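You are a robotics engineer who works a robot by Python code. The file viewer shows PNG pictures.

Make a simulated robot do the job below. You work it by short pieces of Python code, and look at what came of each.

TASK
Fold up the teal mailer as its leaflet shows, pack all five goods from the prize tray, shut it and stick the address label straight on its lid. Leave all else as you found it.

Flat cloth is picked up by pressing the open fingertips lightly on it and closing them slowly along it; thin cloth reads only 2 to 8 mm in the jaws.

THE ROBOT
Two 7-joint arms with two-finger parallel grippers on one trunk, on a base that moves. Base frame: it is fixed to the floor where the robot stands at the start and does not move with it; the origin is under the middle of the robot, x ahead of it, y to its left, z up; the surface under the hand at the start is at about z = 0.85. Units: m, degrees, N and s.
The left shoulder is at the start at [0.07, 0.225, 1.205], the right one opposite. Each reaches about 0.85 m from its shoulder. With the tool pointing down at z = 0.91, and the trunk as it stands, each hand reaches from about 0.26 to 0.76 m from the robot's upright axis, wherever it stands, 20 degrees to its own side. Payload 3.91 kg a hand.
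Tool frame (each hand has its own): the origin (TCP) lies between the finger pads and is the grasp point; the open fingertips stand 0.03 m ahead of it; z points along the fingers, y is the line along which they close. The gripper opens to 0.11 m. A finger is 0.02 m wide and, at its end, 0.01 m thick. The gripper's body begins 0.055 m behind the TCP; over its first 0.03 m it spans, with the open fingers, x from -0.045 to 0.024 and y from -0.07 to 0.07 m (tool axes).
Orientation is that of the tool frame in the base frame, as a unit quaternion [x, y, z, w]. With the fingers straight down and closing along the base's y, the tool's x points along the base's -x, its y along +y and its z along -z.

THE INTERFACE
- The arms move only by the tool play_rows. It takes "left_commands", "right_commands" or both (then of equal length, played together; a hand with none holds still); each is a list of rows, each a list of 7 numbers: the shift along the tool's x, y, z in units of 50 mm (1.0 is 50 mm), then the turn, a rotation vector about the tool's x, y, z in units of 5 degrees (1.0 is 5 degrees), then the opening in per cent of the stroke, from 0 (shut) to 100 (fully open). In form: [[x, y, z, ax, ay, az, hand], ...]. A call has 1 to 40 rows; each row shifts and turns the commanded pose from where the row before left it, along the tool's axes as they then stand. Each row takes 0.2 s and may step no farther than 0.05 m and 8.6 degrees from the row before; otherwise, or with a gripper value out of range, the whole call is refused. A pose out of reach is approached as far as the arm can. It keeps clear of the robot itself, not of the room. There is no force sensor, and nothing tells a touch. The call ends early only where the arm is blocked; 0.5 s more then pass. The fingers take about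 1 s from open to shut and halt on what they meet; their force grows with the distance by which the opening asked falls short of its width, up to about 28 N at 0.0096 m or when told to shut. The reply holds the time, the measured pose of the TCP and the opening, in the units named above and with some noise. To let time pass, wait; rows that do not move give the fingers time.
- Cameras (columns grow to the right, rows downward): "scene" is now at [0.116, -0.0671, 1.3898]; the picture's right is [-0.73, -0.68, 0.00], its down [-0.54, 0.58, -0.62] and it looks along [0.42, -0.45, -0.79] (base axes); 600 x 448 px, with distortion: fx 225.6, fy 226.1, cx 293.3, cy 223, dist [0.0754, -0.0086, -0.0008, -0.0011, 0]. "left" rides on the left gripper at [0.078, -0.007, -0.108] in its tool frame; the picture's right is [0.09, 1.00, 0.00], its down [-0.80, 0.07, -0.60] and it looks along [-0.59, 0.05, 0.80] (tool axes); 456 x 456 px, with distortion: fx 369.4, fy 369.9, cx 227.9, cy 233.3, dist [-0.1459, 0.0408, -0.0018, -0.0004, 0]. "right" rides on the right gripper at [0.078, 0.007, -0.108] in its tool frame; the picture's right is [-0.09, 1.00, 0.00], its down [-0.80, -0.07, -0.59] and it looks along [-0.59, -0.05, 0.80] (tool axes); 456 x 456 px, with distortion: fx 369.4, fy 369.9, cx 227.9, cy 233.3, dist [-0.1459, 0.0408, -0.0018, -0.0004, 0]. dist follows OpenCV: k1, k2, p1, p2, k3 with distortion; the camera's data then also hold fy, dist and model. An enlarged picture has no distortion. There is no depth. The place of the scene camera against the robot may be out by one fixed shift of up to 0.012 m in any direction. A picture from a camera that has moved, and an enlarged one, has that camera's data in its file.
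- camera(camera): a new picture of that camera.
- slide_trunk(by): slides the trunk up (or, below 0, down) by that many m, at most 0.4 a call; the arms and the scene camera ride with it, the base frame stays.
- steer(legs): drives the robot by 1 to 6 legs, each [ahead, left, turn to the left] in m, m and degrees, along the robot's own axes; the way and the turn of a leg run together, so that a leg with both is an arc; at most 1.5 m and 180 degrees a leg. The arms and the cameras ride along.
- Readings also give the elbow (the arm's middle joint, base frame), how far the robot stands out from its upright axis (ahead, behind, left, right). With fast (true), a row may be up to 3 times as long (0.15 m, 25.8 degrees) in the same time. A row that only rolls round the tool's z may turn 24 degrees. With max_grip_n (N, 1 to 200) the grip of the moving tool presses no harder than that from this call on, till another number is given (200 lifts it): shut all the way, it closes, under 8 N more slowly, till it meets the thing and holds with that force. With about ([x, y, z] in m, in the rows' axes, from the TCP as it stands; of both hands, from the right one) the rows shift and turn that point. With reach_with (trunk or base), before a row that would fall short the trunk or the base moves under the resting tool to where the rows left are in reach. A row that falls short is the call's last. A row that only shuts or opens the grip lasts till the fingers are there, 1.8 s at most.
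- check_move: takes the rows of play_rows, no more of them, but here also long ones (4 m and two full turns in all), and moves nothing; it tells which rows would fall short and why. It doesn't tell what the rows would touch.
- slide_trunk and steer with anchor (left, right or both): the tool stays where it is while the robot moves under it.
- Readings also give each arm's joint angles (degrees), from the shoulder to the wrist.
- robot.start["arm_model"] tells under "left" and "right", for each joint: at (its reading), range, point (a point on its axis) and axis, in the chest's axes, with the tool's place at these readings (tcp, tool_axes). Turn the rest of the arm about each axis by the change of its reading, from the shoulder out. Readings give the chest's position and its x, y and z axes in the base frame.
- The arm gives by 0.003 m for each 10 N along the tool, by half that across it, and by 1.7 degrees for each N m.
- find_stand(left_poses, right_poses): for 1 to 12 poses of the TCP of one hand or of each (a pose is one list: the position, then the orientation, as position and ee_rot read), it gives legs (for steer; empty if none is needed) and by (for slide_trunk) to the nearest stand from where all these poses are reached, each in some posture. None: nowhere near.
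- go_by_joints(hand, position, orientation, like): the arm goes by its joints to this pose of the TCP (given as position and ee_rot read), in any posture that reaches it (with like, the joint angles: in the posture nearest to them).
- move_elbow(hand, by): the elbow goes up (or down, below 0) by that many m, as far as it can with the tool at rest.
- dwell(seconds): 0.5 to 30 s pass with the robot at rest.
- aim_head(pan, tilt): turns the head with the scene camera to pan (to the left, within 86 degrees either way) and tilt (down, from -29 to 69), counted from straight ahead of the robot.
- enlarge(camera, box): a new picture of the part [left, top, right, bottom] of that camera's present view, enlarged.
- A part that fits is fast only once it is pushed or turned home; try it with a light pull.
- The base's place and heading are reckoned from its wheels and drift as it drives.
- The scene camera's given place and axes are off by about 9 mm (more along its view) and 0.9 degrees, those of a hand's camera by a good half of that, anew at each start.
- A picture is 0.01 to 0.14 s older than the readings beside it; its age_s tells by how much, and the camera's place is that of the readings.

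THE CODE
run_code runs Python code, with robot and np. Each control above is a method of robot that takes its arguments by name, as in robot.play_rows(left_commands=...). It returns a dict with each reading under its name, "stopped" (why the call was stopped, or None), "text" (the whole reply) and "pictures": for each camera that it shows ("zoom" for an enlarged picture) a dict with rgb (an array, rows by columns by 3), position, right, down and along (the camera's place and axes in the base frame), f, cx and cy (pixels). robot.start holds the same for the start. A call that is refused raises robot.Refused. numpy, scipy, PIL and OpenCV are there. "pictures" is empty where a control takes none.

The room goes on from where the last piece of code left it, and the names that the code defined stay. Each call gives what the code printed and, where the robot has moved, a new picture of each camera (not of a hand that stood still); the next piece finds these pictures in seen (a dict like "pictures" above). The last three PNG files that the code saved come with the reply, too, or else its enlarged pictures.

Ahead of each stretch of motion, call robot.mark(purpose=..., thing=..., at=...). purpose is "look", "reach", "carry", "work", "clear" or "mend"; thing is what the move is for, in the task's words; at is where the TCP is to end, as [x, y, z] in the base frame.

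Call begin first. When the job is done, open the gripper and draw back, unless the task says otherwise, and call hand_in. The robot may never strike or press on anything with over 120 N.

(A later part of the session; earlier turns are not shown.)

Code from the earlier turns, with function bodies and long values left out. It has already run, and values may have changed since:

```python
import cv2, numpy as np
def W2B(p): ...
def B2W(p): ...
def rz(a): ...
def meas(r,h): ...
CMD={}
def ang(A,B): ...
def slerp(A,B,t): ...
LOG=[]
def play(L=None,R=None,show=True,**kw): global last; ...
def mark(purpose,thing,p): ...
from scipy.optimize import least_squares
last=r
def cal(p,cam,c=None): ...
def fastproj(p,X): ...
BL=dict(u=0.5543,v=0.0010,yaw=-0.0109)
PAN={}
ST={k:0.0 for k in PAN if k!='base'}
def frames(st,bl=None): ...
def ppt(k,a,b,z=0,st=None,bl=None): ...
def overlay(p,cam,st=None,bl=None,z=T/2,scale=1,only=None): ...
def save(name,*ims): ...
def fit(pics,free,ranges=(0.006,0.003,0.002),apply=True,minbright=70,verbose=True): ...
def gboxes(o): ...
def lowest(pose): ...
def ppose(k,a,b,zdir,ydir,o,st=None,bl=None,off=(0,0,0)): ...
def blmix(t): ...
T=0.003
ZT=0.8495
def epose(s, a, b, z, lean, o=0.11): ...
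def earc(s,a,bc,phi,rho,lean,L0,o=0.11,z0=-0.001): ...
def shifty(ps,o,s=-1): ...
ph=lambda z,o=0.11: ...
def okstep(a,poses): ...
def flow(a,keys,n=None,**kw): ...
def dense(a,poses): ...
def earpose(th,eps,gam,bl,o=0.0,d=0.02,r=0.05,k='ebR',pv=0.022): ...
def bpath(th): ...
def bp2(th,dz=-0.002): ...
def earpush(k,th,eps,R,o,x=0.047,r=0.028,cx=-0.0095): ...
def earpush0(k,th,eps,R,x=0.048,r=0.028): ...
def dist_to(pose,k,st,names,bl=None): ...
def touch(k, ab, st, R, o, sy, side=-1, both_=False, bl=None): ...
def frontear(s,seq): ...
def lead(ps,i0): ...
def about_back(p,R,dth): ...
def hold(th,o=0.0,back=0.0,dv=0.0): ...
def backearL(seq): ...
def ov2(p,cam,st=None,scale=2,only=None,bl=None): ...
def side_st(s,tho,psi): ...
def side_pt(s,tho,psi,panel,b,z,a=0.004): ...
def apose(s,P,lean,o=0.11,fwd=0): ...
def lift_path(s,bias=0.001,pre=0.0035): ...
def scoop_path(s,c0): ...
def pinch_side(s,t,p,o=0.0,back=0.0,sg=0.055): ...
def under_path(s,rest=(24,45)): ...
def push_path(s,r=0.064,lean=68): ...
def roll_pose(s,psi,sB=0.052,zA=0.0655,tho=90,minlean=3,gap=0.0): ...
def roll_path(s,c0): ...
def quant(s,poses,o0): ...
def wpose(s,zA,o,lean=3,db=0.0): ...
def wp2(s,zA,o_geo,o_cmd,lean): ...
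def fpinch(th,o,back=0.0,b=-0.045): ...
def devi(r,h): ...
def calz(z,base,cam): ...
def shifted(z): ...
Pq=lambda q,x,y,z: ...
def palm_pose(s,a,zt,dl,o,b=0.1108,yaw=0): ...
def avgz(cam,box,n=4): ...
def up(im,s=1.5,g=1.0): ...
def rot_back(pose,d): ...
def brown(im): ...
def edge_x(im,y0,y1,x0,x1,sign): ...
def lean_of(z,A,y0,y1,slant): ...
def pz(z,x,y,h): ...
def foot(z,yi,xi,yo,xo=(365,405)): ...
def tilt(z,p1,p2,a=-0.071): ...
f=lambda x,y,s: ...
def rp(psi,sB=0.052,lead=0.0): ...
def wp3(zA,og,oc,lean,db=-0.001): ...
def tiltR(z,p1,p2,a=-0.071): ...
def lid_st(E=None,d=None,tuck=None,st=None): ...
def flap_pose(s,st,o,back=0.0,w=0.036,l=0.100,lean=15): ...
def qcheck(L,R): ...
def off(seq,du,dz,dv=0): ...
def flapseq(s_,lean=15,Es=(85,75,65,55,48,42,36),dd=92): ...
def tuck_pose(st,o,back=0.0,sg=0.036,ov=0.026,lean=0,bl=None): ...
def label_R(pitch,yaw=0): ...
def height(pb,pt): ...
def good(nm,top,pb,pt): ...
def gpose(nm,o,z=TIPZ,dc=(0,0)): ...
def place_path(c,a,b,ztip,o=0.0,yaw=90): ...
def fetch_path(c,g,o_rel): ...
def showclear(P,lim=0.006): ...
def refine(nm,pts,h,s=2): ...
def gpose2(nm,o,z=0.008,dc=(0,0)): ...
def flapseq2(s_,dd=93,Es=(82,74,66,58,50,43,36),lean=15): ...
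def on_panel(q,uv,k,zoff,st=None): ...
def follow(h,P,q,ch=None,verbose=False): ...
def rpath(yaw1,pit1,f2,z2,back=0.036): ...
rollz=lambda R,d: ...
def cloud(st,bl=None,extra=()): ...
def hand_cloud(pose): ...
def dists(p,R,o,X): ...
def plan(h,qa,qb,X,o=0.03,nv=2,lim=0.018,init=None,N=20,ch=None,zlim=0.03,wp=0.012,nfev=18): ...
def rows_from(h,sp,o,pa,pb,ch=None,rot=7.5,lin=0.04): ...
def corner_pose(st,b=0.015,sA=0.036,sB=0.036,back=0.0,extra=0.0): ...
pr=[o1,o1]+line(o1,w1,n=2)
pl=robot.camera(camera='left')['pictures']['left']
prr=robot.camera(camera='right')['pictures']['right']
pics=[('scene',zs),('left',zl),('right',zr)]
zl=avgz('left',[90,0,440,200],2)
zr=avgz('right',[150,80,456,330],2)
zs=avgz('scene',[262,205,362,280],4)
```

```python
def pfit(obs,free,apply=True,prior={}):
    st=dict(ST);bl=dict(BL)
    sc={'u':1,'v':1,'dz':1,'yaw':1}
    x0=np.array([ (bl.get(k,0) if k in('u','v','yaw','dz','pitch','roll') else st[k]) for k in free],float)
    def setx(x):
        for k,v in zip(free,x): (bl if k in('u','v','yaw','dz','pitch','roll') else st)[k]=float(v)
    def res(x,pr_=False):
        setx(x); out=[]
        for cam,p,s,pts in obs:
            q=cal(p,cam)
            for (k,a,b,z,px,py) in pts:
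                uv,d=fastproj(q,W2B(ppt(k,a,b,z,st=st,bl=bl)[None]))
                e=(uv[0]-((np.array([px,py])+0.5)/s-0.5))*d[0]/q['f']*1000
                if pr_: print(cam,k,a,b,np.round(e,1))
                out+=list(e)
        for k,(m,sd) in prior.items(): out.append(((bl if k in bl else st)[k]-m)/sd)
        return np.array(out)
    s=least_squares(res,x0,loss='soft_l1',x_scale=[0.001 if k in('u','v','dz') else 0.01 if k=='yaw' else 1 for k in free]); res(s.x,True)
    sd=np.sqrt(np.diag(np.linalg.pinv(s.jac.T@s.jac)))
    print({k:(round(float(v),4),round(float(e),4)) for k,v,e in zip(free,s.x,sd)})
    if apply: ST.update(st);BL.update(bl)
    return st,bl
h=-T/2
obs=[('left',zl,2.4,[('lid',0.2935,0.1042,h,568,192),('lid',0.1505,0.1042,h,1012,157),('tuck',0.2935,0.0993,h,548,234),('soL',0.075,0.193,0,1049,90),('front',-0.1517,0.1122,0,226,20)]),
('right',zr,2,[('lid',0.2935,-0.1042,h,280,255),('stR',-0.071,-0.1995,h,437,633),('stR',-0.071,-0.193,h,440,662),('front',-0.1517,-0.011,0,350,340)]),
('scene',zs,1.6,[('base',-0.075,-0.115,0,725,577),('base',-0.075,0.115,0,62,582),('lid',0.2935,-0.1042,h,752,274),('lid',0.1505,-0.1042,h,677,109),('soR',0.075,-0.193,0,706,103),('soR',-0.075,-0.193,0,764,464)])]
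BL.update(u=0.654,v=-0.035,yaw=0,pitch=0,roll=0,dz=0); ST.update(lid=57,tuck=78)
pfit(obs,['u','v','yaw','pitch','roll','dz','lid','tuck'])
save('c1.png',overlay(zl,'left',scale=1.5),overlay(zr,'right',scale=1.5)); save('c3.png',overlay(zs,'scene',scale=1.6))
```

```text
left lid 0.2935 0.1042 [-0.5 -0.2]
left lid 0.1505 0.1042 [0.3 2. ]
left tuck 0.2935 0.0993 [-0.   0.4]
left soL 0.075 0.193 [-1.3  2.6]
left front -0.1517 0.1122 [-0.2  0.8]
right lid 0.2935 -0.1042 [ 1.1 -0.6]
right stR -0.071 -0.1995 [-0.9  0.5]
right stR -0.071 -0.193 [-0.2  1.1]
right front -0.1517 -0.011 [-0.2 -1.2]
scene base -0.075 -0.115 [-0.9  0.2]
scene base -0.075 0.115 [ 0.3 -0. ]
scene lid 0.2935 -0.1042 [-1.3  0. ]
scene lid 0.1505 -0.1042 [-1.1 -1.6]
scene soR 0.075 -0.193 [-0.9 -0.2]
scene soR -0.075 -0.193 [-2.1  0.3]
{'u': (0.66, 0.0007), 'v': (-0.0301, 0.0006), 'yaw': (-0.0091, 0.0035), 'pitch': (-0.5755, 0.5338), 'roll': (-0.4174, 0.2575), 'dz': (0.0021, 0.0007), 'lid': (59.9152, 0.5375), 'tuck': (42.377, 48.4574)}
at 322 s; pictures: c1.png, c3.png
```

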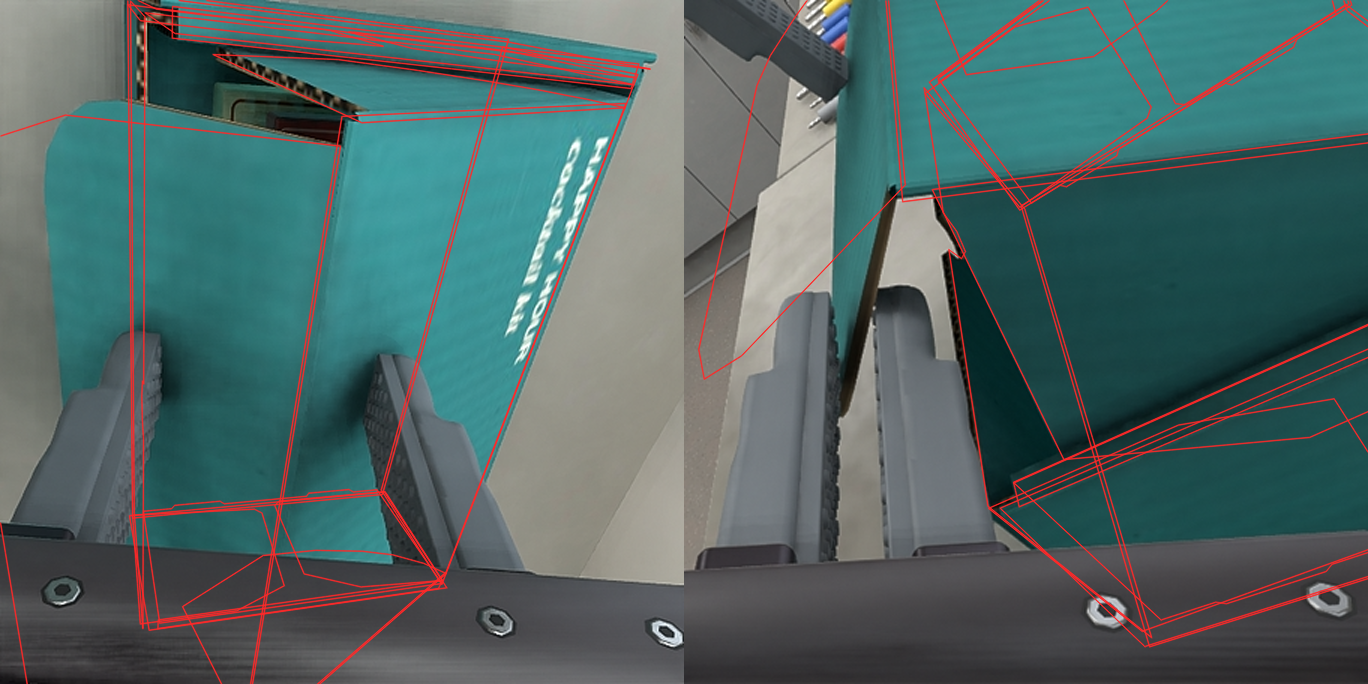

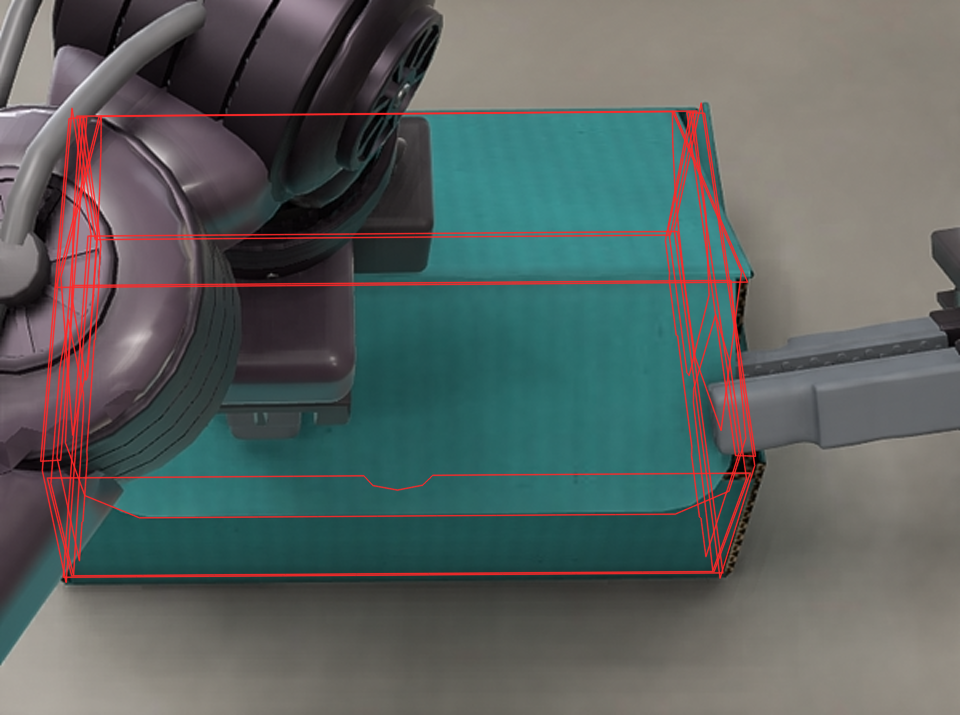

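```python
obs[0][3].extend([('tuck',0.343,0.0993,h,187,159),('tuck',0.3657,0.077,h,71,295)])
BL.update(pitch=0,roll=0,dz=0); ST['tuck']=72
pfit(obs,['u','v','yaw','lid','tuck','back','front'],prior={'back':(90.3,1),'front':(86,1.5)})
def topan(k,X,st=None):
    R,t=frames(st or ST)[k]; return (np.atleast_2d(X)-t)@R
def tips(pose):
    p,R,o=pose; return {(s,sx):p+R@np.array([sx*0.01,s*o/2,0.03]) for s in(-1,1) for sx in(-1,1)}
for hnd in('left','right'):
    m=meas(last,hnd); print(hnd,m[2])
    m=[m[0],m[1],m[2]/100*0.11 if m[2]>0.2 else m[2]]
    for k,v in tips(m).items(): print(k,np.round(v-[0,0,ZT],4),'tuck',np.round(topan('tuck',v)[0]-[0.2935,0,0],4),'lid',np.round(topan('lid',v)[0]-[0.2935,0,0],4))
print(ppt('lid',0.2935,0)-[0,0,ZT],ppt('tuck',0.3657,0)-[0,0,ZT],ppt('front',-0.1517,0.05)-[0,0,ZT])
print(gboxes(0.05))
save('c1.png',overlay(zl,'left',scale=1.5),overlay(zr,'right',scale=1.5))
```

```text
left lid 0.2935 0.1042 [ 0.3 -0.1]
left lid 0.1505 0.1042 [-0.8  1.2]
left tuck 0.2935 0.0993 [-0.1  0.4]
left soL 0.075 0.193 [-1.6  2. ]
left front -0.1517 0.1122 [-0.4  0.3]
left tuck 0.343 0.0993 [ 0.8 -0.1]
left tuck 0.3657 0.077 [-0.2  0.8]
right lid 0.2935 -0.1042 [3.2 0.3]
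right stR -0.071 -0.1995 [1.2 0.8]
right stR -0.071 -0.193 [2.  1.4]
right front -0.1517 -0.011 [ 0.5 -0.5]
scene base -0.075 -0.115 [-2.2  0.8]
scene base -0.075 0.115 [-0.6 -0.1]
scene lid 0.2935 -0.1042 [-1.7  0.3]
scene lid 0.1505 -0.1042 [-2.   0.5]
scene soR 0.075 -0.193 [-2.   1.2]
scene soR -0.075 -0.193 [-3.   0.4]
{'u': (0.6604, 0.0006), 'v': (-0.0291, 0.0004), 'yaw': (-0.0086, 0.0035), 'lid': (59.039, 1.0873), 'tuck': (73.1725, 1.4842), 'back': (91.0351, 0.7598), 'front': (85.1936, 0.7115)}
left 0.0514
(-1, -1) [0.5789 0.0039 0.1284] tuck [ 0.0365  0.0323 -0.005 ] lid [0.0153 0.0323 0.0335]
(-1, 1) [0.5787 0.0239 0.1284] tuck [ 0.0368  0.0523 -0.0052] lid [0.0156 0.0523 0.0337]
(1, -1) [0.6282 0.0044 0.143 ] tuck [-0.0094  0.0332  0.0182] lid [-0.0201  0.0332 -0.0037]
(1, 1) [0.628  0.0244 0.1431] tuck [-0.0091  0.0532  0.0179] lid [-0.0198  0.0532 -0.0036]
right 0.0074
(-1, -1) [ 0.5689 -0.1222  0.1189] tuck [ 0.0496 -0.0939 -0.0041] lid [ 0.0183 -0.0939  0.0463]
(-1, 1) [ 0.5795 -0.1192  0.1355] tuck [ 0.0304 -0.0909 -0.009 ] lid [ 0.0174 -0.0909  0.0265]
(1, -1) [ 0.5751 -0.1221  0.1149] tuck [ 0.0478 -0.0938  0.003 ] lid [ 0.0109 -0.0938  0.0466]
(1, 1) [ 0.5858 -0.1192  0.1315] tuck [ 0.0286 -0.0907 -0.0018] lid [ 0.01   -0.0907  0.0269]
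[ 0.6086 -0.0286  0.1498] [ 0.556  -0.0282  0.1004] [0.5808 0.0216 0.0794]
{'tip+': (array([[1., 0., 0.],
       [0., 1., 0.],
       [0., 0., 1.]]), array([0.    , 0.03  , 0.0175]), array([0.0098, 0.005 , 0.0125])), 'fin+': (array([[1., 0., 0.],
       [0., 1., 0.],
       [0., 0., 1.]]), array([ 0.   ,  0.034, -0.025]), array([0.011, 0.009, 0.03 ])), 'tip-': (array([[1., 0., 0.],
       [0., 1., 0.],
       [0., 0., 1.]]), array([ 0.    , -0.03  ,  0.0175]), array([0.0098, 0.005 , 0.0125])), 'fin-': (array([[1., 0., 0.],
       [0., 1., 0.],
       [0., 0., 1.]]), array([ 0.   , -0.034, -0.025]), array([0.011, 0.009, 0.03 ])), 'body': (array([[1., 0., 0.],
       [0., 1., 0.],
       [0., 0., 1.]]), array([ 0.  ,  0.  , -0.08]), array([0.025, 0.07 , 0.025])), 'motor': (array([[1., 0., 0.],
       [0., 1., 0.],
       [0., 0., 1.]]), array([-0.01,  0.  , -0.08]), array([0.035, 0.045, 0.025])), 'wrist': (array([[1., 0., 0.],
       [0., 1., 0.],
       [0., 0., 1.]]), array([ 0.   ,  0.   , -0.165]), array([0.045, 0.045, 0.06 ])), 'cam': (array([[ 0.8,  0. , -0.6],
       [ 0. ,  1. ,  0. ],
       [ 0.6,  0. ,  0.8]]), array([ 0.0876,  0.    , -0.1208]), array([0.022, 0.028, 0.017])), 'stalk': (array([[1., 0., 0.],
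       [0., 1., 0.],
       [0., 0., 1.]]), array([ 0.055,  0.   , -0.125]), array([0.025, 0.012, 0.012]))}
at 322 s; pictures: c1.png
```

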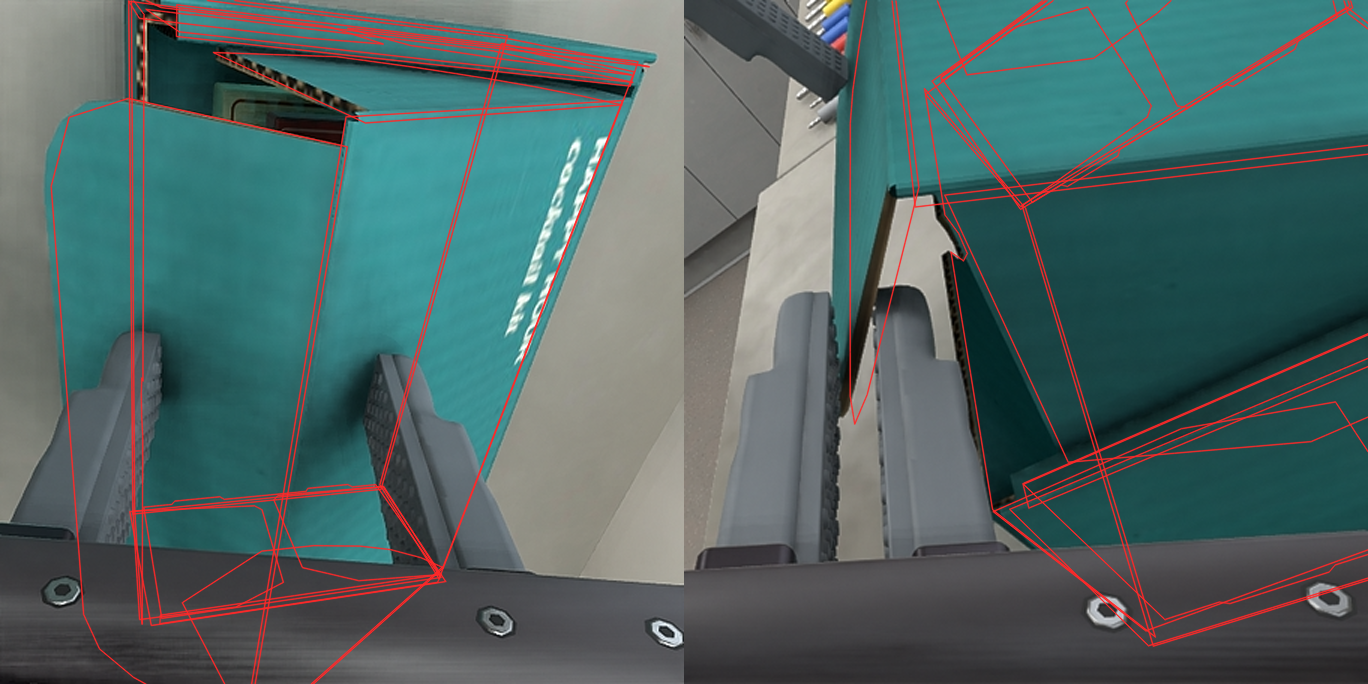

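```python
for r in LOG[-4:]:
    print(r['time'] if 'time' in r else '', [np.round(meas(r,h_)[0],4) for h_ in('left','right')], r['right_opening'], np.round(r['chest_position'] if 'chest_position' in r else 0,4))
print(last.keys())
c=robot.camera(camera='right'); print(c['text'])
print(CMD['right'][0])
```

```text
[array([0.4757, 0.1024, 1.0344]), array([ 0.5663, -0.1096,  1.0314])] 0.002 0
 [array([0.5875, 0.0132, 1.0554]), array([ 0.5786, -0.1099,  0.9749])] 0.002 0
 [array([0.5944, 0.0134, 1.0135]), array([ 0.5789, -0.1101,  0.9744])] 0.002 0
 [array([0.5949, 0.0141, 1.014 ]), array([ 0.58  , -0.1504,  0.9783])] 0.0074 0
dict_keys(['stopped', 'text', 't', 'left_position', 'left_ee_rot', 'left_opening', 'left_joint angles', 'left_elbow', 'right_position', 'right_ee_rot', 'right_opening', 'right_joint angles', 'right_elbow', "right joints allow a turn about the tool's z of", 'trunk travel left (down, up)', 'robot x, y, heading', 'stands out', 'chest position', 'chest axes', 'head pan, tilt', 'pictures'])
taken
[ 0.5803 -0.1513  0.9822]
at 322 s; pictures: none, as the robot has not moved
```

```python
OFFL=np.array([-0.0015,-0.0015,0.0011])
def cp2(st,sA=0.052,sB=0.046,b=0.042,gA=0.0025,gB=0.0015,extra=0.0,back=0.0):
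    A=ppt('tuck',0.2935+sA,b,-T/2-gA,st=st); B=ppt('lid',0.2935-sB,b,-T/2-gB,st=st)
    y=(B-A)/np.linalg.norm(B-A); x=rz(np.degrees(BL['yaw']))@np.array([0,1.,0]); z=np.cross(x,y)
    R=np.array([x,y,z]).T; return [(A+B)/2-z*(0.03+back)-OFFL,R,np.linalg.norm(B-A)+extra]
seat=cp2(ST)
mid=cp2(ST,sA=0.044,sB=0.033,gA=0.005,gB=0.0035)
print(seat, np.degrees(np.arcsin(seat[1][0,2])))
# opening leads the arm by one row
o0=CMD['left'][2]
Lp=[[CMD['left'][0],CMD['left'][1],mid[2]],[mid[0],mid[1],seat[2]],[(mid[0]+seat[0])/2,slerp(mid[1],seat[1],0.5),seat[2]],seat]
# right: square to the tuck, wide open, then out
pR,RR,_=CMD['right']; Rt,tt=frames(ST)['tuck']
nin=Rt[:,2]; zr_=RR[:,2]; y=nin-zr_*(nin@zr_); y/=np.linalg.norm(y); Rn=np.array([np.cross(y,zr_),y,zr_]).T
print('roll',ang(RR,Rn))
tipc=meas(last,'right')[0]+RR[:,2]*0.026; zt=topan('tuck',tipc)[0][2]; print('tip centre off plane',zt)
sh=y*(-0.004-zt)
print(sh)
o=0.02
r1=[pR+sh*0.3,slerp(RR,Rn,0.3),o]; r2=[pR+sh*0.7,slerp(RR,Rn,0.7),o]; r3=[pR+sh,Rn,o]
r4=[pR+sh-Rn[:,2]*0.012,Rn,o]; r5=[pR+sh-Rn[:,2]*0.03,Rn,o]; r6=[pR+sh-Rn[:,2]*0.04,Rn,o]
Rp=[CMD['right']]*3+[[pR,RR,o],r1,r2,r3,r4,r5,r6]
Lp=Lp+[seat]*(len(Rp)-len(Lp))
print(qcheck(Lp,Rp))
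X=cloud(ST)
for P in (r3,r4): print(np.round(dists(P[0]+[0,0.001,-0.003],P[1],P[2],X)[0][:5],4))
for E,tk in((30,80),(31,90),(34,98),(34,104),(28,104),(24,103)):
    s_=lid_st(E=E,tuck=tk); c=cp2(s_); print(E,tk,np.round(c[0],4),round(c[2],4),'lean',round(np.degrees(np.arcsin(c[1][0,2])),1),'tip',np.round(ppt('tuck',0.3657,0,st=s_)-ppt('front',-0.1517,0),4),'A',np.round(ppt('tuck',0.2935+0.052,0,st=s_)-ppt('front',-0.1517,0),4))
print(np.round(follow('left',[seat],np.array(last['left_joint angles']))[0] if 1 else 0,1))
```

```text
[array([0.6064, 0.0149, 1.0014]), array([[ 0.0086,  0.9888,  0.1491],
       [ 1.    , -0.0085, -0.0013],
       [ 0.    ,  0.1491, -0.9888]]), np.float64(0.08290877165667584)] 8.57689441961554
roll 14.527101055730597
tip centre off plane -0.0030383630439999496
[-0.0007  0.      0.0007]
every row is in reach
[0.0056 0.0121 0.0143 0.0219 0.0628]
[0.0065 0.0232 0.0149 0.0319 0.0746]
30 80 [0.6066 0.0149 0.9989] 0.0796 lean 12.2 tip [-0.0181  0.0002  0.0153] A [-0.0051  0.      0.0307]
31 90 [0.6086 0.0149 0.9975] 0.0743 lean 16.7 tip [-0.0076  0.0001  0.0108] A [ 0.0028 -0.      0.0281]
34 98 [0.6132 0.0149 1.0012] 0.0697 lean 18.2 tip [ 0.002  -0.      0.0141] A [ 0.0108 -0.0001  0.0323]
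34 104 [0.614  0.0148 0.9994] 0.066 lean 21.6 tip [ 0.0089 -0.0001  0.0112] A [ 0.0158 -0.0001  0.0302]
28 104 [0.6071 0.0149 0.9864] 0.066 lean 27.6 tip [ 0.0084 -0.0001 -0.0039] A [ 0.0133 -0.0001  0.0157]
24 103 [0.603  0.0149 0.9776] 0.0666 lean 31.0 tip [ 0.0077 -0.0001 -0.0136] A [ 0.0116 -0.0001  0.0062]
[12]
at 322 s; pictures: scene
```

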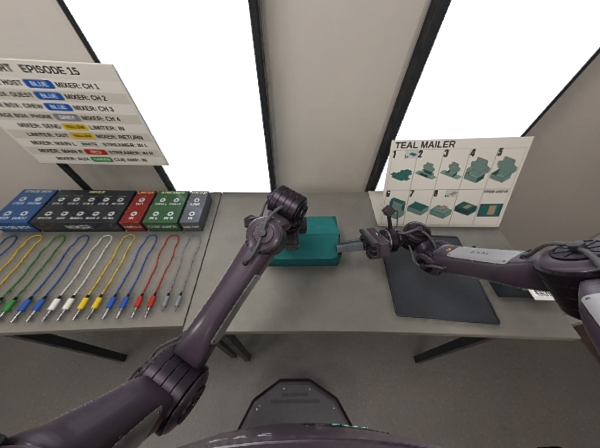

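```python
Lp=[[CMD['left'][0],CMD['left'][1],mid[2]],[mid[0],mid[1],seat[2]],[(mid[0]+seat[0])/2,slerp(mid[1],seat[1],0.5),seat[2]],seat]
mark('mend','teal mailer lid and tuck',seat[0])
r=play(L=Lp)
Rp=[[pR,RR,o],r1,r3,r4,r5,r6]
mark('clear','teal mailer tuck',r6[0])
r=play(R=Rp)
pl=robot.camera(camera='left')['pictures']['left']
prr=robot.camera(camera='right')['pictures']['right']
save('c2.png',overlay(pl,'left',scale=1.6),overlay(prr,'right',scale=1.6))
```

```text
left p [0.606  0.013  1.0048] d_mm [-0.4 -1.9  3.4] drot [ 0.2  0.3 -0. ] open 0.0829 q [21.9, -7.3, -26.2, 88.8, -1.9, -104.0, -61.8]
right p [ 0.5803 -0.1502  0.9794] d_mm [-0.   1.1 -2.8] drot [-0.2  0.3 -0.1] open 0.0092 q [64.0, 38.4, -127.4, 54.7, 60.0, 66.3, -50.2]
t 323.6 stopped None chest [ 0.0806 -0.0044  1.3483]
left p [0.6052 0.0137 1.0048] d_mm [-1.2 -1.3  3.4] drot [ 0.2  0.1 -0. ] open 0.0829 q [21.8, -7.2, -26.4, 88.8, -1.8, -103.8, -61.7]
right p [ 0.5828 -0.1895  0.9851] d_mm [-0.2  1.3 -2.5] drot [ 0.  -0.1  0.1] open 0.0203 q [61.1, 43.0, -118.7, 53.9, 53.9, 74.6, -39.4]
t 326.0 stopped None chest [ 0.0811 -0.0037  1.3485]
at 326 s; pictures: scene, right, left, c2.png
```

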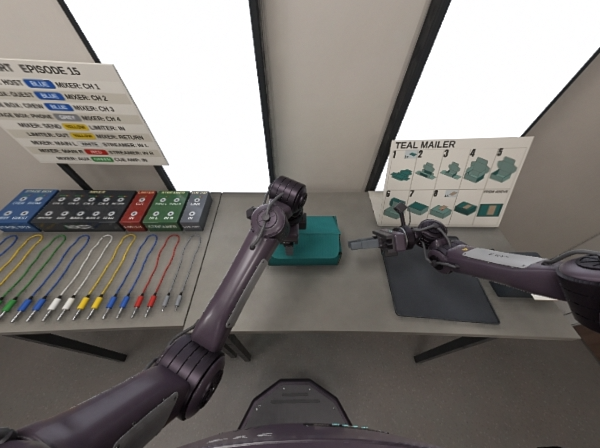

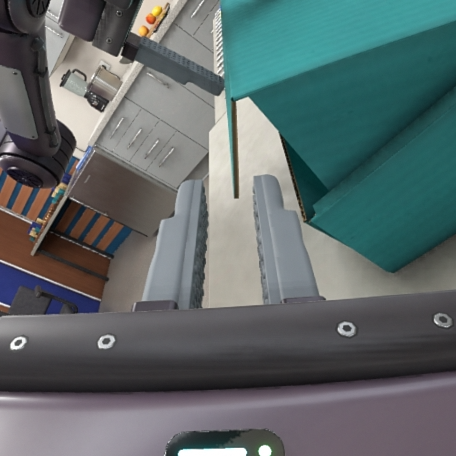

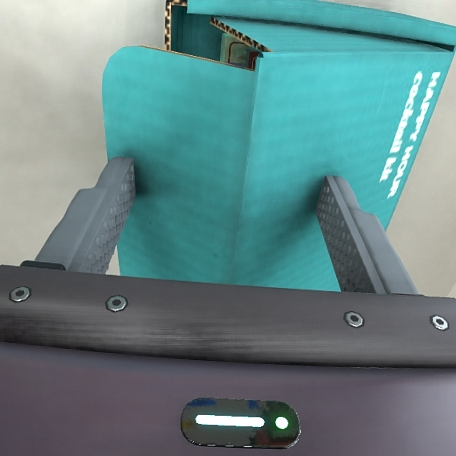

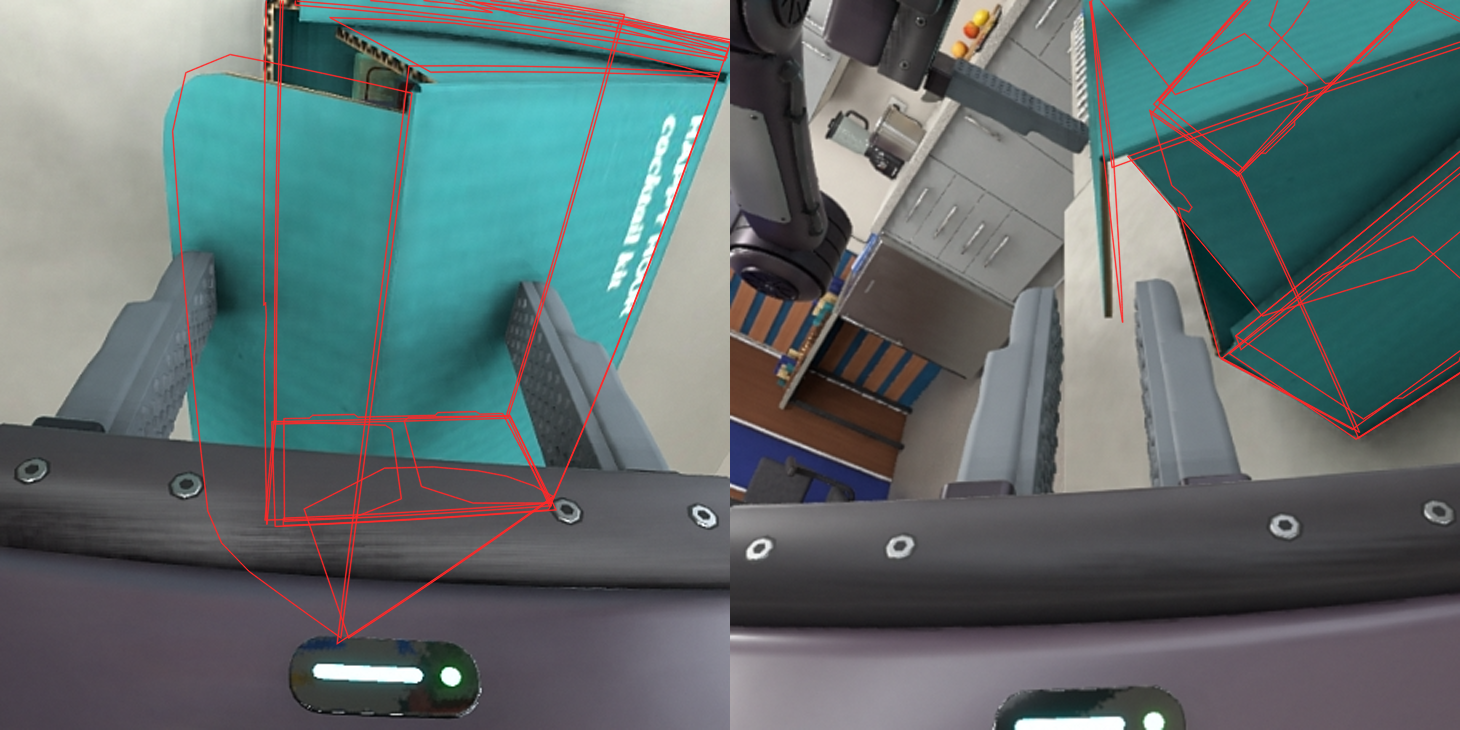

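```python
def look3(sb=(262,205,362,280)):
    global zl,zr,zs,pl,prr
    pl=avgz('left',[0,0,456,456],2); prr=avgz('right',[100,0,456,356],2); zs=avgz('scene',sb,3)
    return [('left',pl),('right',prr),('scene',zs)]
pics=look3()
ST.update(lid=57,tuck=73)
fit(pics,['u','v','yaw','lid','tuck'],ranges=(0.006,0.003,0.002),minbright=45)
def seats():
    m=meas(last,'left'); p,R,o=m
    A=p+R@[0,-o/2,0.03]; B=p+R@[0,o/2,0.03]
    print('A',np.round(topan('tuck',A)[0]-[0.2935,0,-T/2],4),'B',np.round(topan('lid',B)[0]-[0.2935,0,-T/2],4),'E',round(180-ST['back']-ST['lid'],1),'tip-wall',np.round(ppt('tuck',0.3657,0)-ppt('front',-0.1517,0),4))
seats()
save('c1.png',overlay(pl,'left',scale=1.5),overlay(prr,'right',scale=1.5)); save('c3.png',overlay(zs,'scene',scale=1.4))
```

```text
n [17, 15, 7] rms mm 0.56 {'u': (0.6619, 0.0003), 'v': (-0.0317, 0.0003), 'yaw': (-0.0031, 0.0024), 'lid': (58.9776, 0.2387), 'tuck': (70.9335, 0.4396)}
A [ 0.0514  0.0455 -0.0029] B [-0.044   0.045  -0.0028] E 30.0 tip-wall [-0.0262  0.0001  0.0232]
at 326 s; pictures: c1.png, c3.png
```

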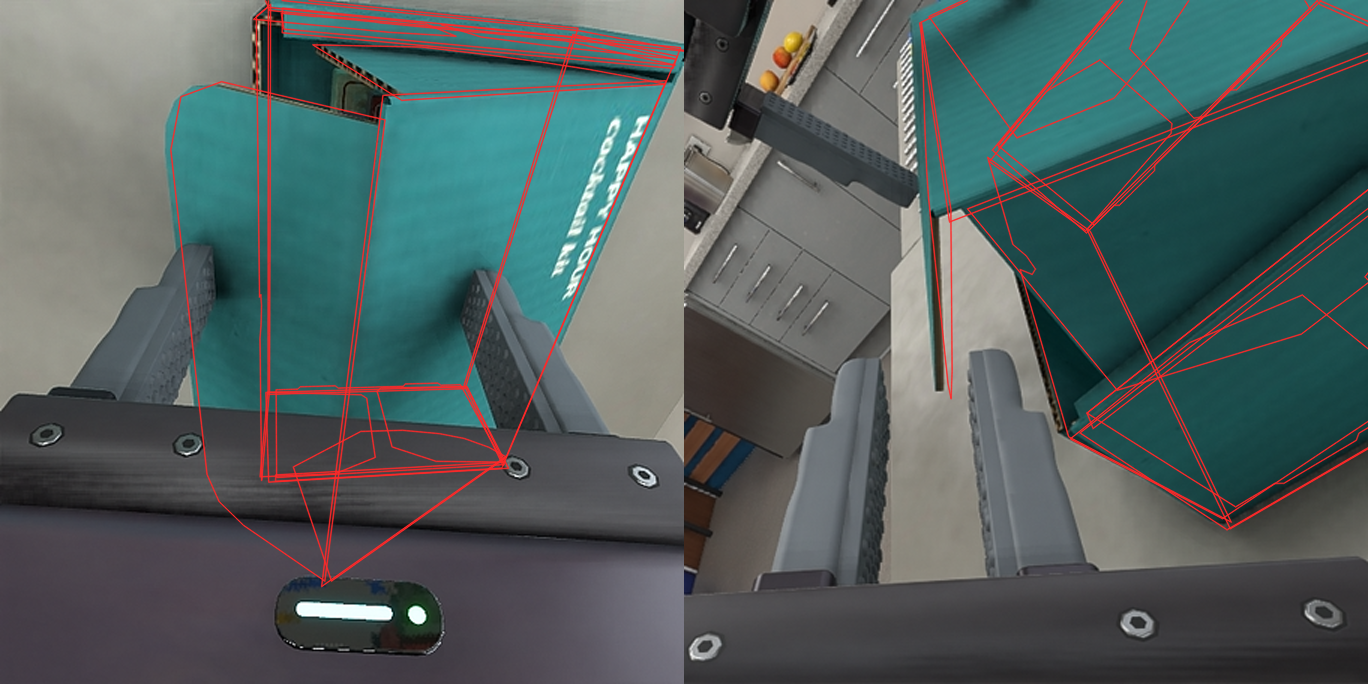

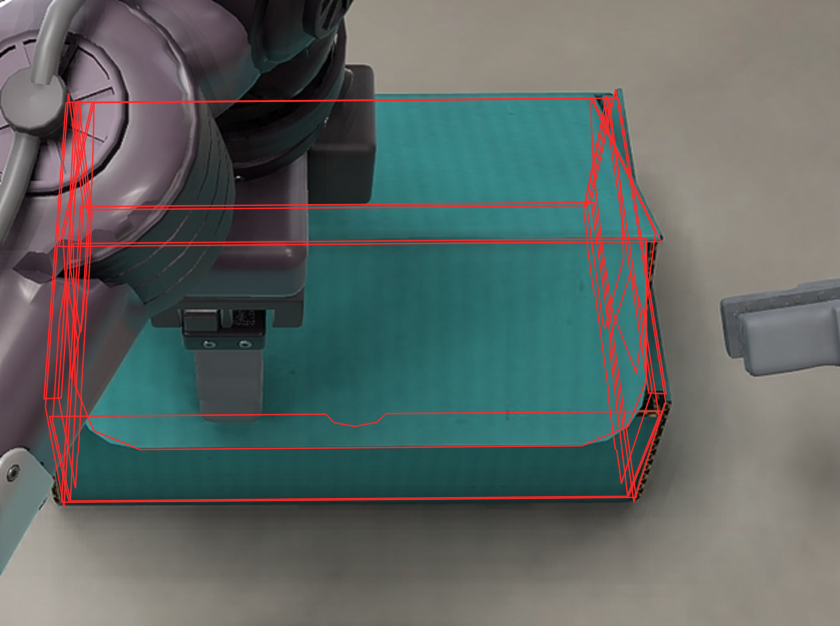

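```python
OFFL=np.array([-0.0012,-0.0013,0.0030])
kw=dict(sA=0.0514,sB=0.044,b=0.045)
seq=[(30,78,0.0022),(30.5,85,0.0018),(31.5,92,0.0015)]
Lp=[cp2(lid_st(E=E,tuck=tk),gA=g,gB=g,**kw) for E,tk,g in seq]
os_=[x[2] for x in Lp]; print(CMD['left'][2],os_)
# the jaws lag by about a row: halve the arm's first step
first=[(CMD['left'][0]*0.7+Lp[0][0]*0.3),slerp(CMD['left'][1],Lp[0][1],0.3),os_[0]]
Lq=[first,[Lp[0][0],Lp[0][1],os_[1]],[Lp[1][0],Lp[1][1],os_[2]],Lp[2]]
print(qcheck(Lq,None))
mark('work','teal mailer tuck',Lq[-1][0])
r=play(L=Lq)
pics=look3(); ST.update(lid_st(E=31,tuck=90))
fit(pics,['u','v','yaw','lid','tuck'],ranges=(0.008,0.004,0.002),minbright=45); seats()
save('c1.png',overlay(pl,'left',scale=1.5),overlay(prr,'right',scale=1.5))
```

```text
0.08290877165667584 [np.float64(0.07893419169172712), np.float64(0.07496204795245154), np.float64(0.07078687799897389)]
every row is in reach
left p [0.6081 0.0148 0.9968] d_mm [-1.2 -0.   0.5] drot [0.3 0.1 0.1] open 0.0707 q [19.3, -0.2, -33.1, 94.3, -1.0, -94.8, -56.3]
right p [ 0.5831 -0.1896  0.9849] d_mm [ 0.   1.2 -2.7] drot [ 0.  -0.1  0.1] open 0.0203 q [61.0, 43.0, -118.7, 53.9, 53.9, 74.6, -39.4]
t 327.3 stopped None chest [ 0.0815 -0.0035  1.3485]
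n [14, 10, 4] rms mm 0.34 {'u': (0.6633, 0.0006), 'v': (-0.0299, 0.0005), 'yaw': (-0.0256, 0.0051), 'lid': (59.029, 0.6812), 'tuck': (83.8786, 0.8603)}
A [0.0509 0.0428 0.0035] B [-0.0432  0.0443 -0.0007] E 29.9 tip-wall [-0.0143  0.0004  0.0121]
at 327 s; pictures: scene, left, c1.png
```

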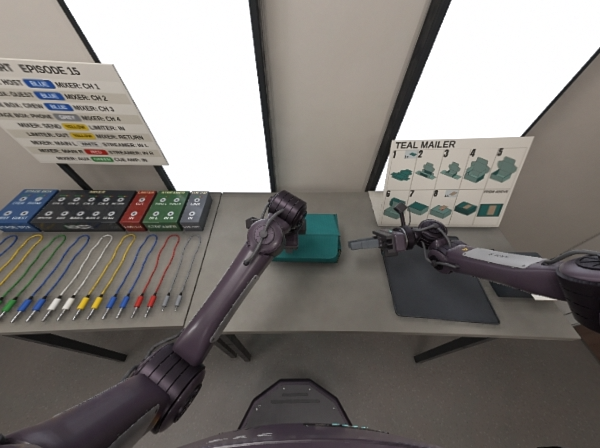

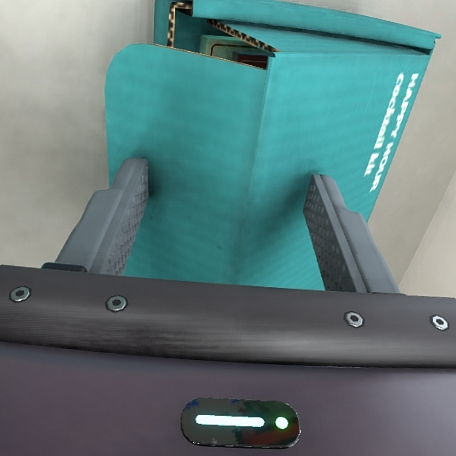

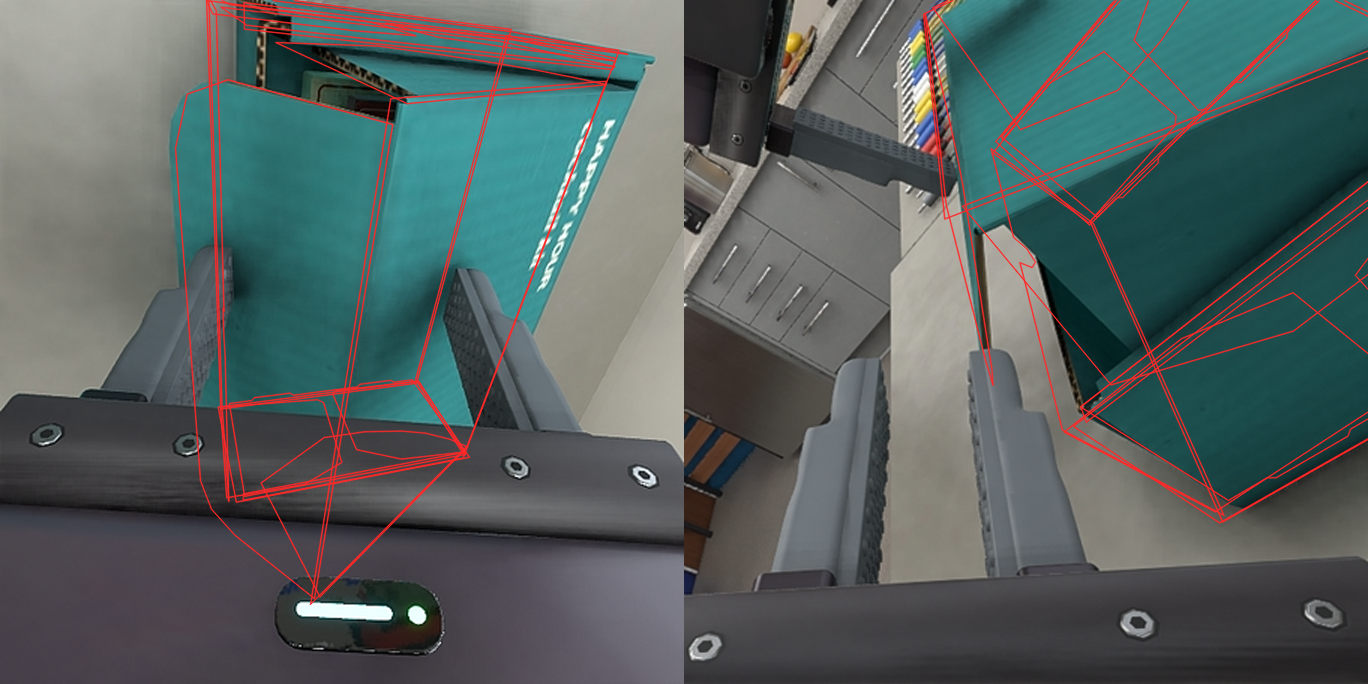

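```python
zl=avgz('left',[90,0,456,200],2); zr=avgz('right',[150,20,456,330],2); zs=avgz('scene',[262,205,362,280],4)
save('c1.png',up(zl['rgb'],2.4)[:750]); save('c2.png',up(zr['rgb'],2,1.5)); save('c3.png',up(zs['rgb'],1.6,1.4))
```

```text
at 327 s; pictures: c1.png, c2.png, c3.png
```

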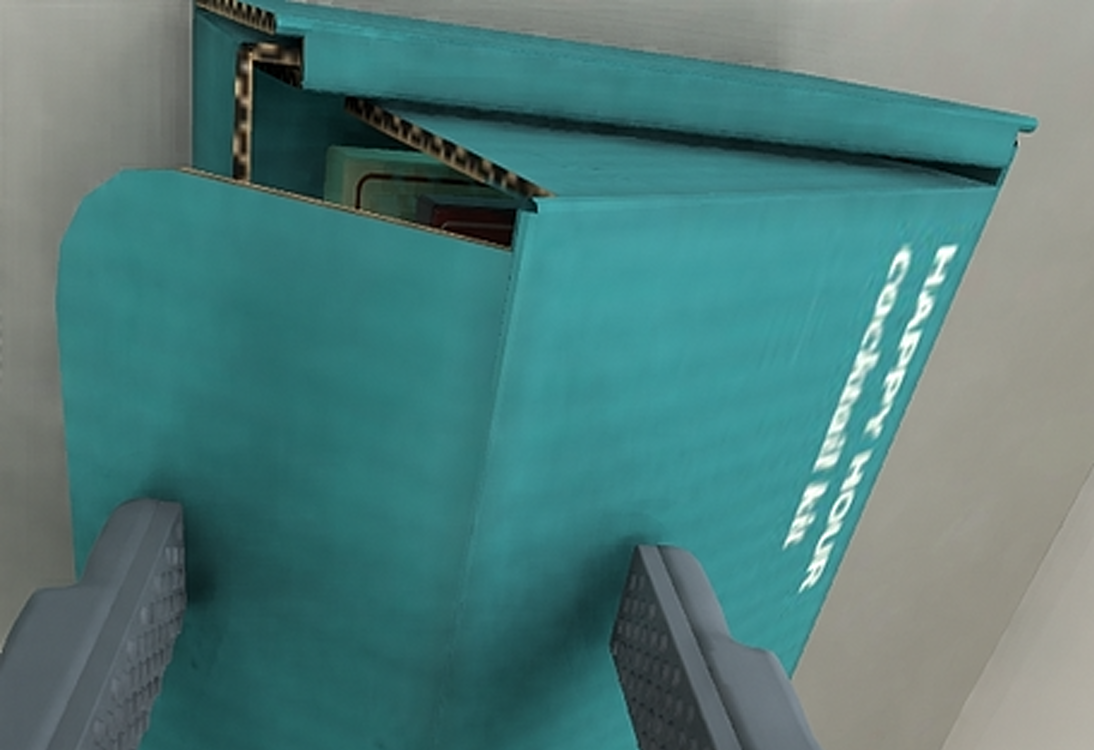

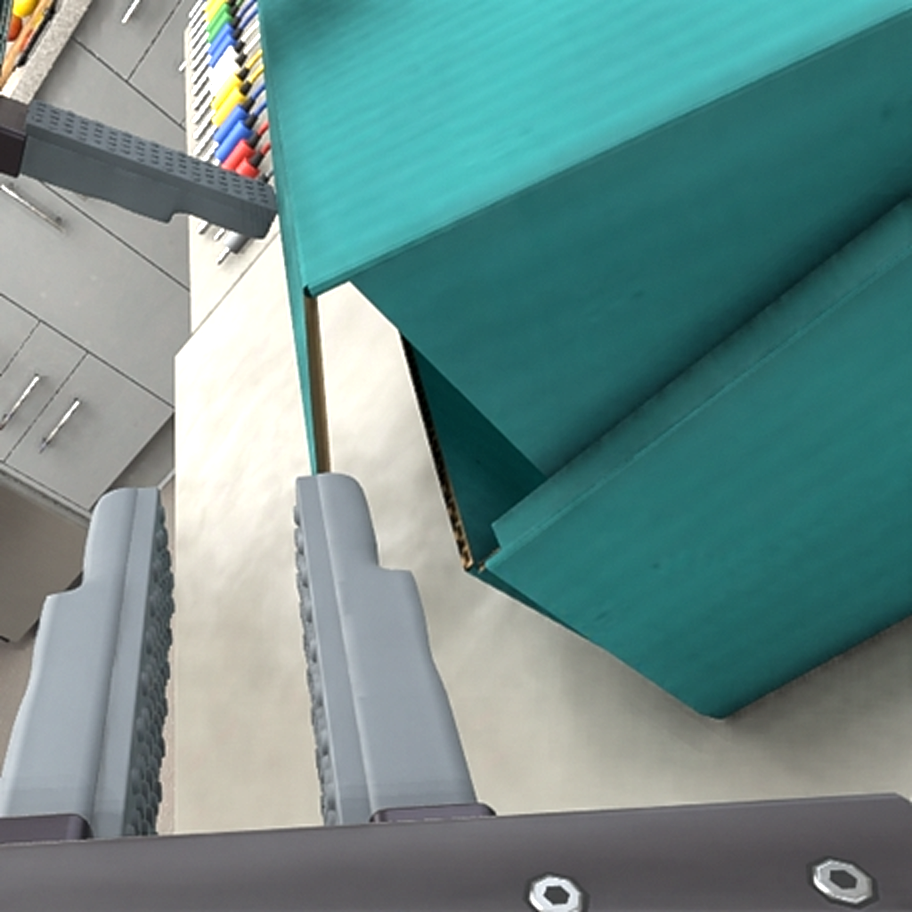

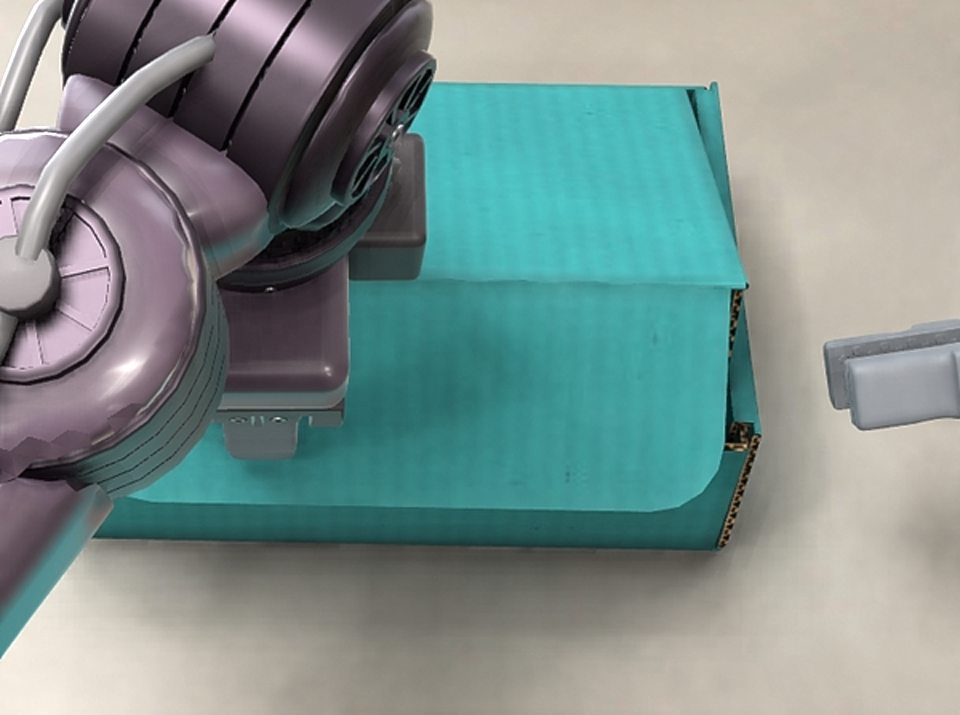

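```python
obs=[('left',zl,2.4,[('lid',0.2935,0.1042,h,533,211),('lid',0.1505,0.1042,h,998,185),('tuck',0.2935,0.0993,h,512,250),('soL',0.075,0.193,0,1036,123),('front',-0.1517,0.1122,0,244,46),('tuck',0.343,0.0993,h,180,171),('tuck',0.3657,0.077,h,56,295)]),
('right',zr,2,[('lid',0.2935,-0.1042,h,308,291),('stR',-0.071,-0.1995,h,492,525),('stR',-0.071,-0.193,h,499,549),('base',-0.075,-0.116,0,716,716)]),
('scene',zs,1.6,[('base',-0.075,-0.115,0,720,548),('lid',0.2935,-0.1042,h,747,286),('lid',0.1505,-0.1042,h,686,88),('soR',0.075,-0.193,0,715,82),('soR',-0.075,-0.193,0,758,435),('tuck',0.3657,-0.077,h,655,511)])]
ST.update(back=90.7,front=85.5)
pfit(obs,['u','v','yaw','pitch','roll','dz','lid','tuck']); seats()
print([np.round(ppt('base',a,b)[2]-ZT-T/2,4) for a in(-0.0735,0.0735) for b in(-0.115,0.115)])
save('c1.png',overlay(zl,'left',scale=1.5),overlay(zr,'right',scale=1.5))
```

```text
left lid 0.2935 0.1042 [-0.  -0.2]
left lid 0.1505 0.1042 [0.7 2.2]
left tuck 0.2935 0.0993 [-0.3  0.4]
left soL 0.075 0.193 [-0.4  2.3]
left front -0.1517 0.1122 [-0.7  0.1]
left tuck 0.343 0.0993 [-0.8 -0.6]
left tuck 0.3657 0.077 [0.3 0.7]
right lid 0.2935 -0.1042 [ 1.7 -0.3]
right stR -0.071 -0.1995 [-0.4  0.3]
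right stR -0.071 -0.193 [-0.   0.3]
right base -0.075 -0.116 [-0.2  2.7]
scene base -0.075 -0.115 [-0.5  0.8]
scene lid 0.2935 -0.1042 [-0.5 -0.9]
scene lid 0.1505 -0.1042 [-0.4 -1.4]
scene soR 0.075 -0.193 [-0.4 -0.1]
scene soR -0.075 -0.193 [-0.9 -0.6]
scene tuck 0.3657 -0.077 [-3.  0.]
{'u': (0.6739, 0.0006), 'v': (-0.0324, 0.0006), 'yaw': (-0.0401, 0.0034), 'pitch': (0.2862, 0.4621), 'roll': (0.2139, 0.2725), 'dz': (0.0025, 0.0007), 'lid': (65.3661, 0.4987), 'tuck': (72.7253, 1.2004)}
A [ 0.0464  0.0441 -0.0029] B [-0.0338  0.0467 -0.0036] E 23.9 tip-wall [-0.026   0.001   0.0029]
[np.float64(0.0024), np.float64(0.0033), np.float64(0.0017), np.float64(0.0025)]
at 327 s; pictures: c1.png
```

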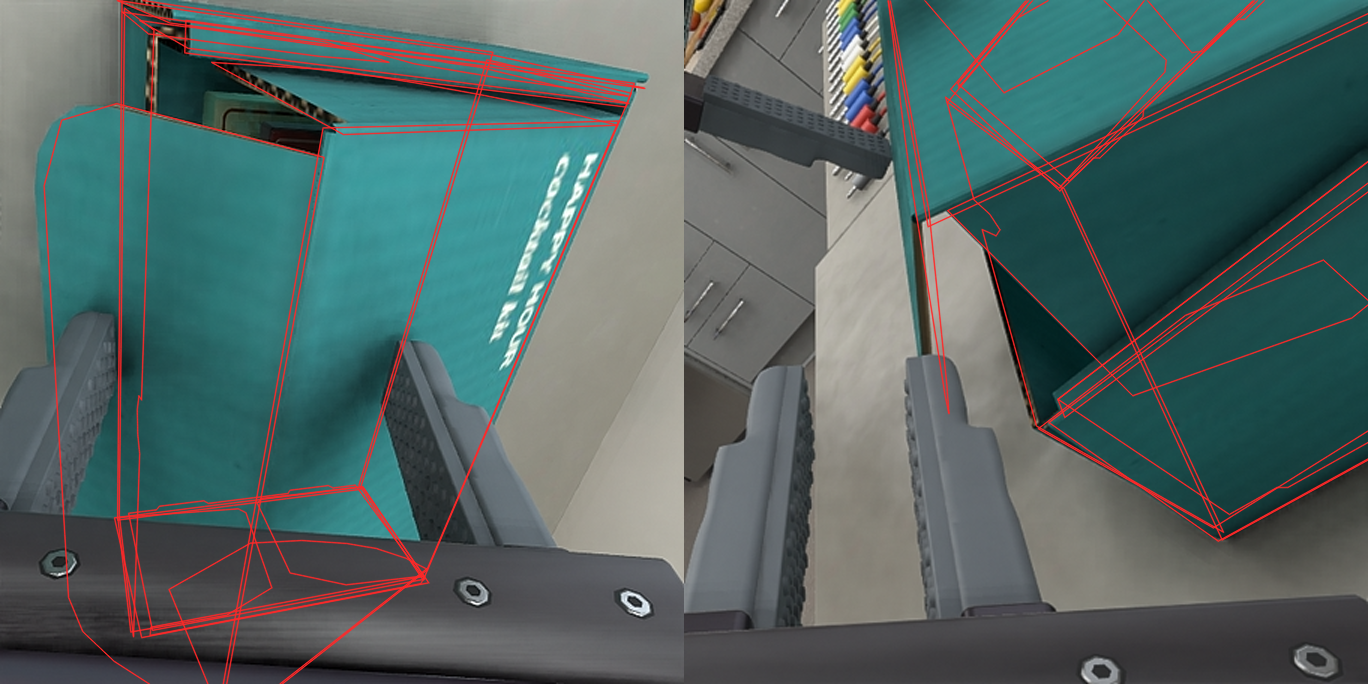

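```python
print(last['trunk travel left (down, up)'], last['robot x, y, heading'], last['stands out'], B2W(last['left_elbow']),B2W(last['right_elbow']))
```

```text
[-0.842, 0.098] [0.1241, 0.0156, -23.9] [0.605, 0.265, 0.287, 0.494] [0.2649 0.2126 1.0699] [ 0.3435 -0.42    1.2235]
at 327 s; pictures: none, as the robot has not moved
```

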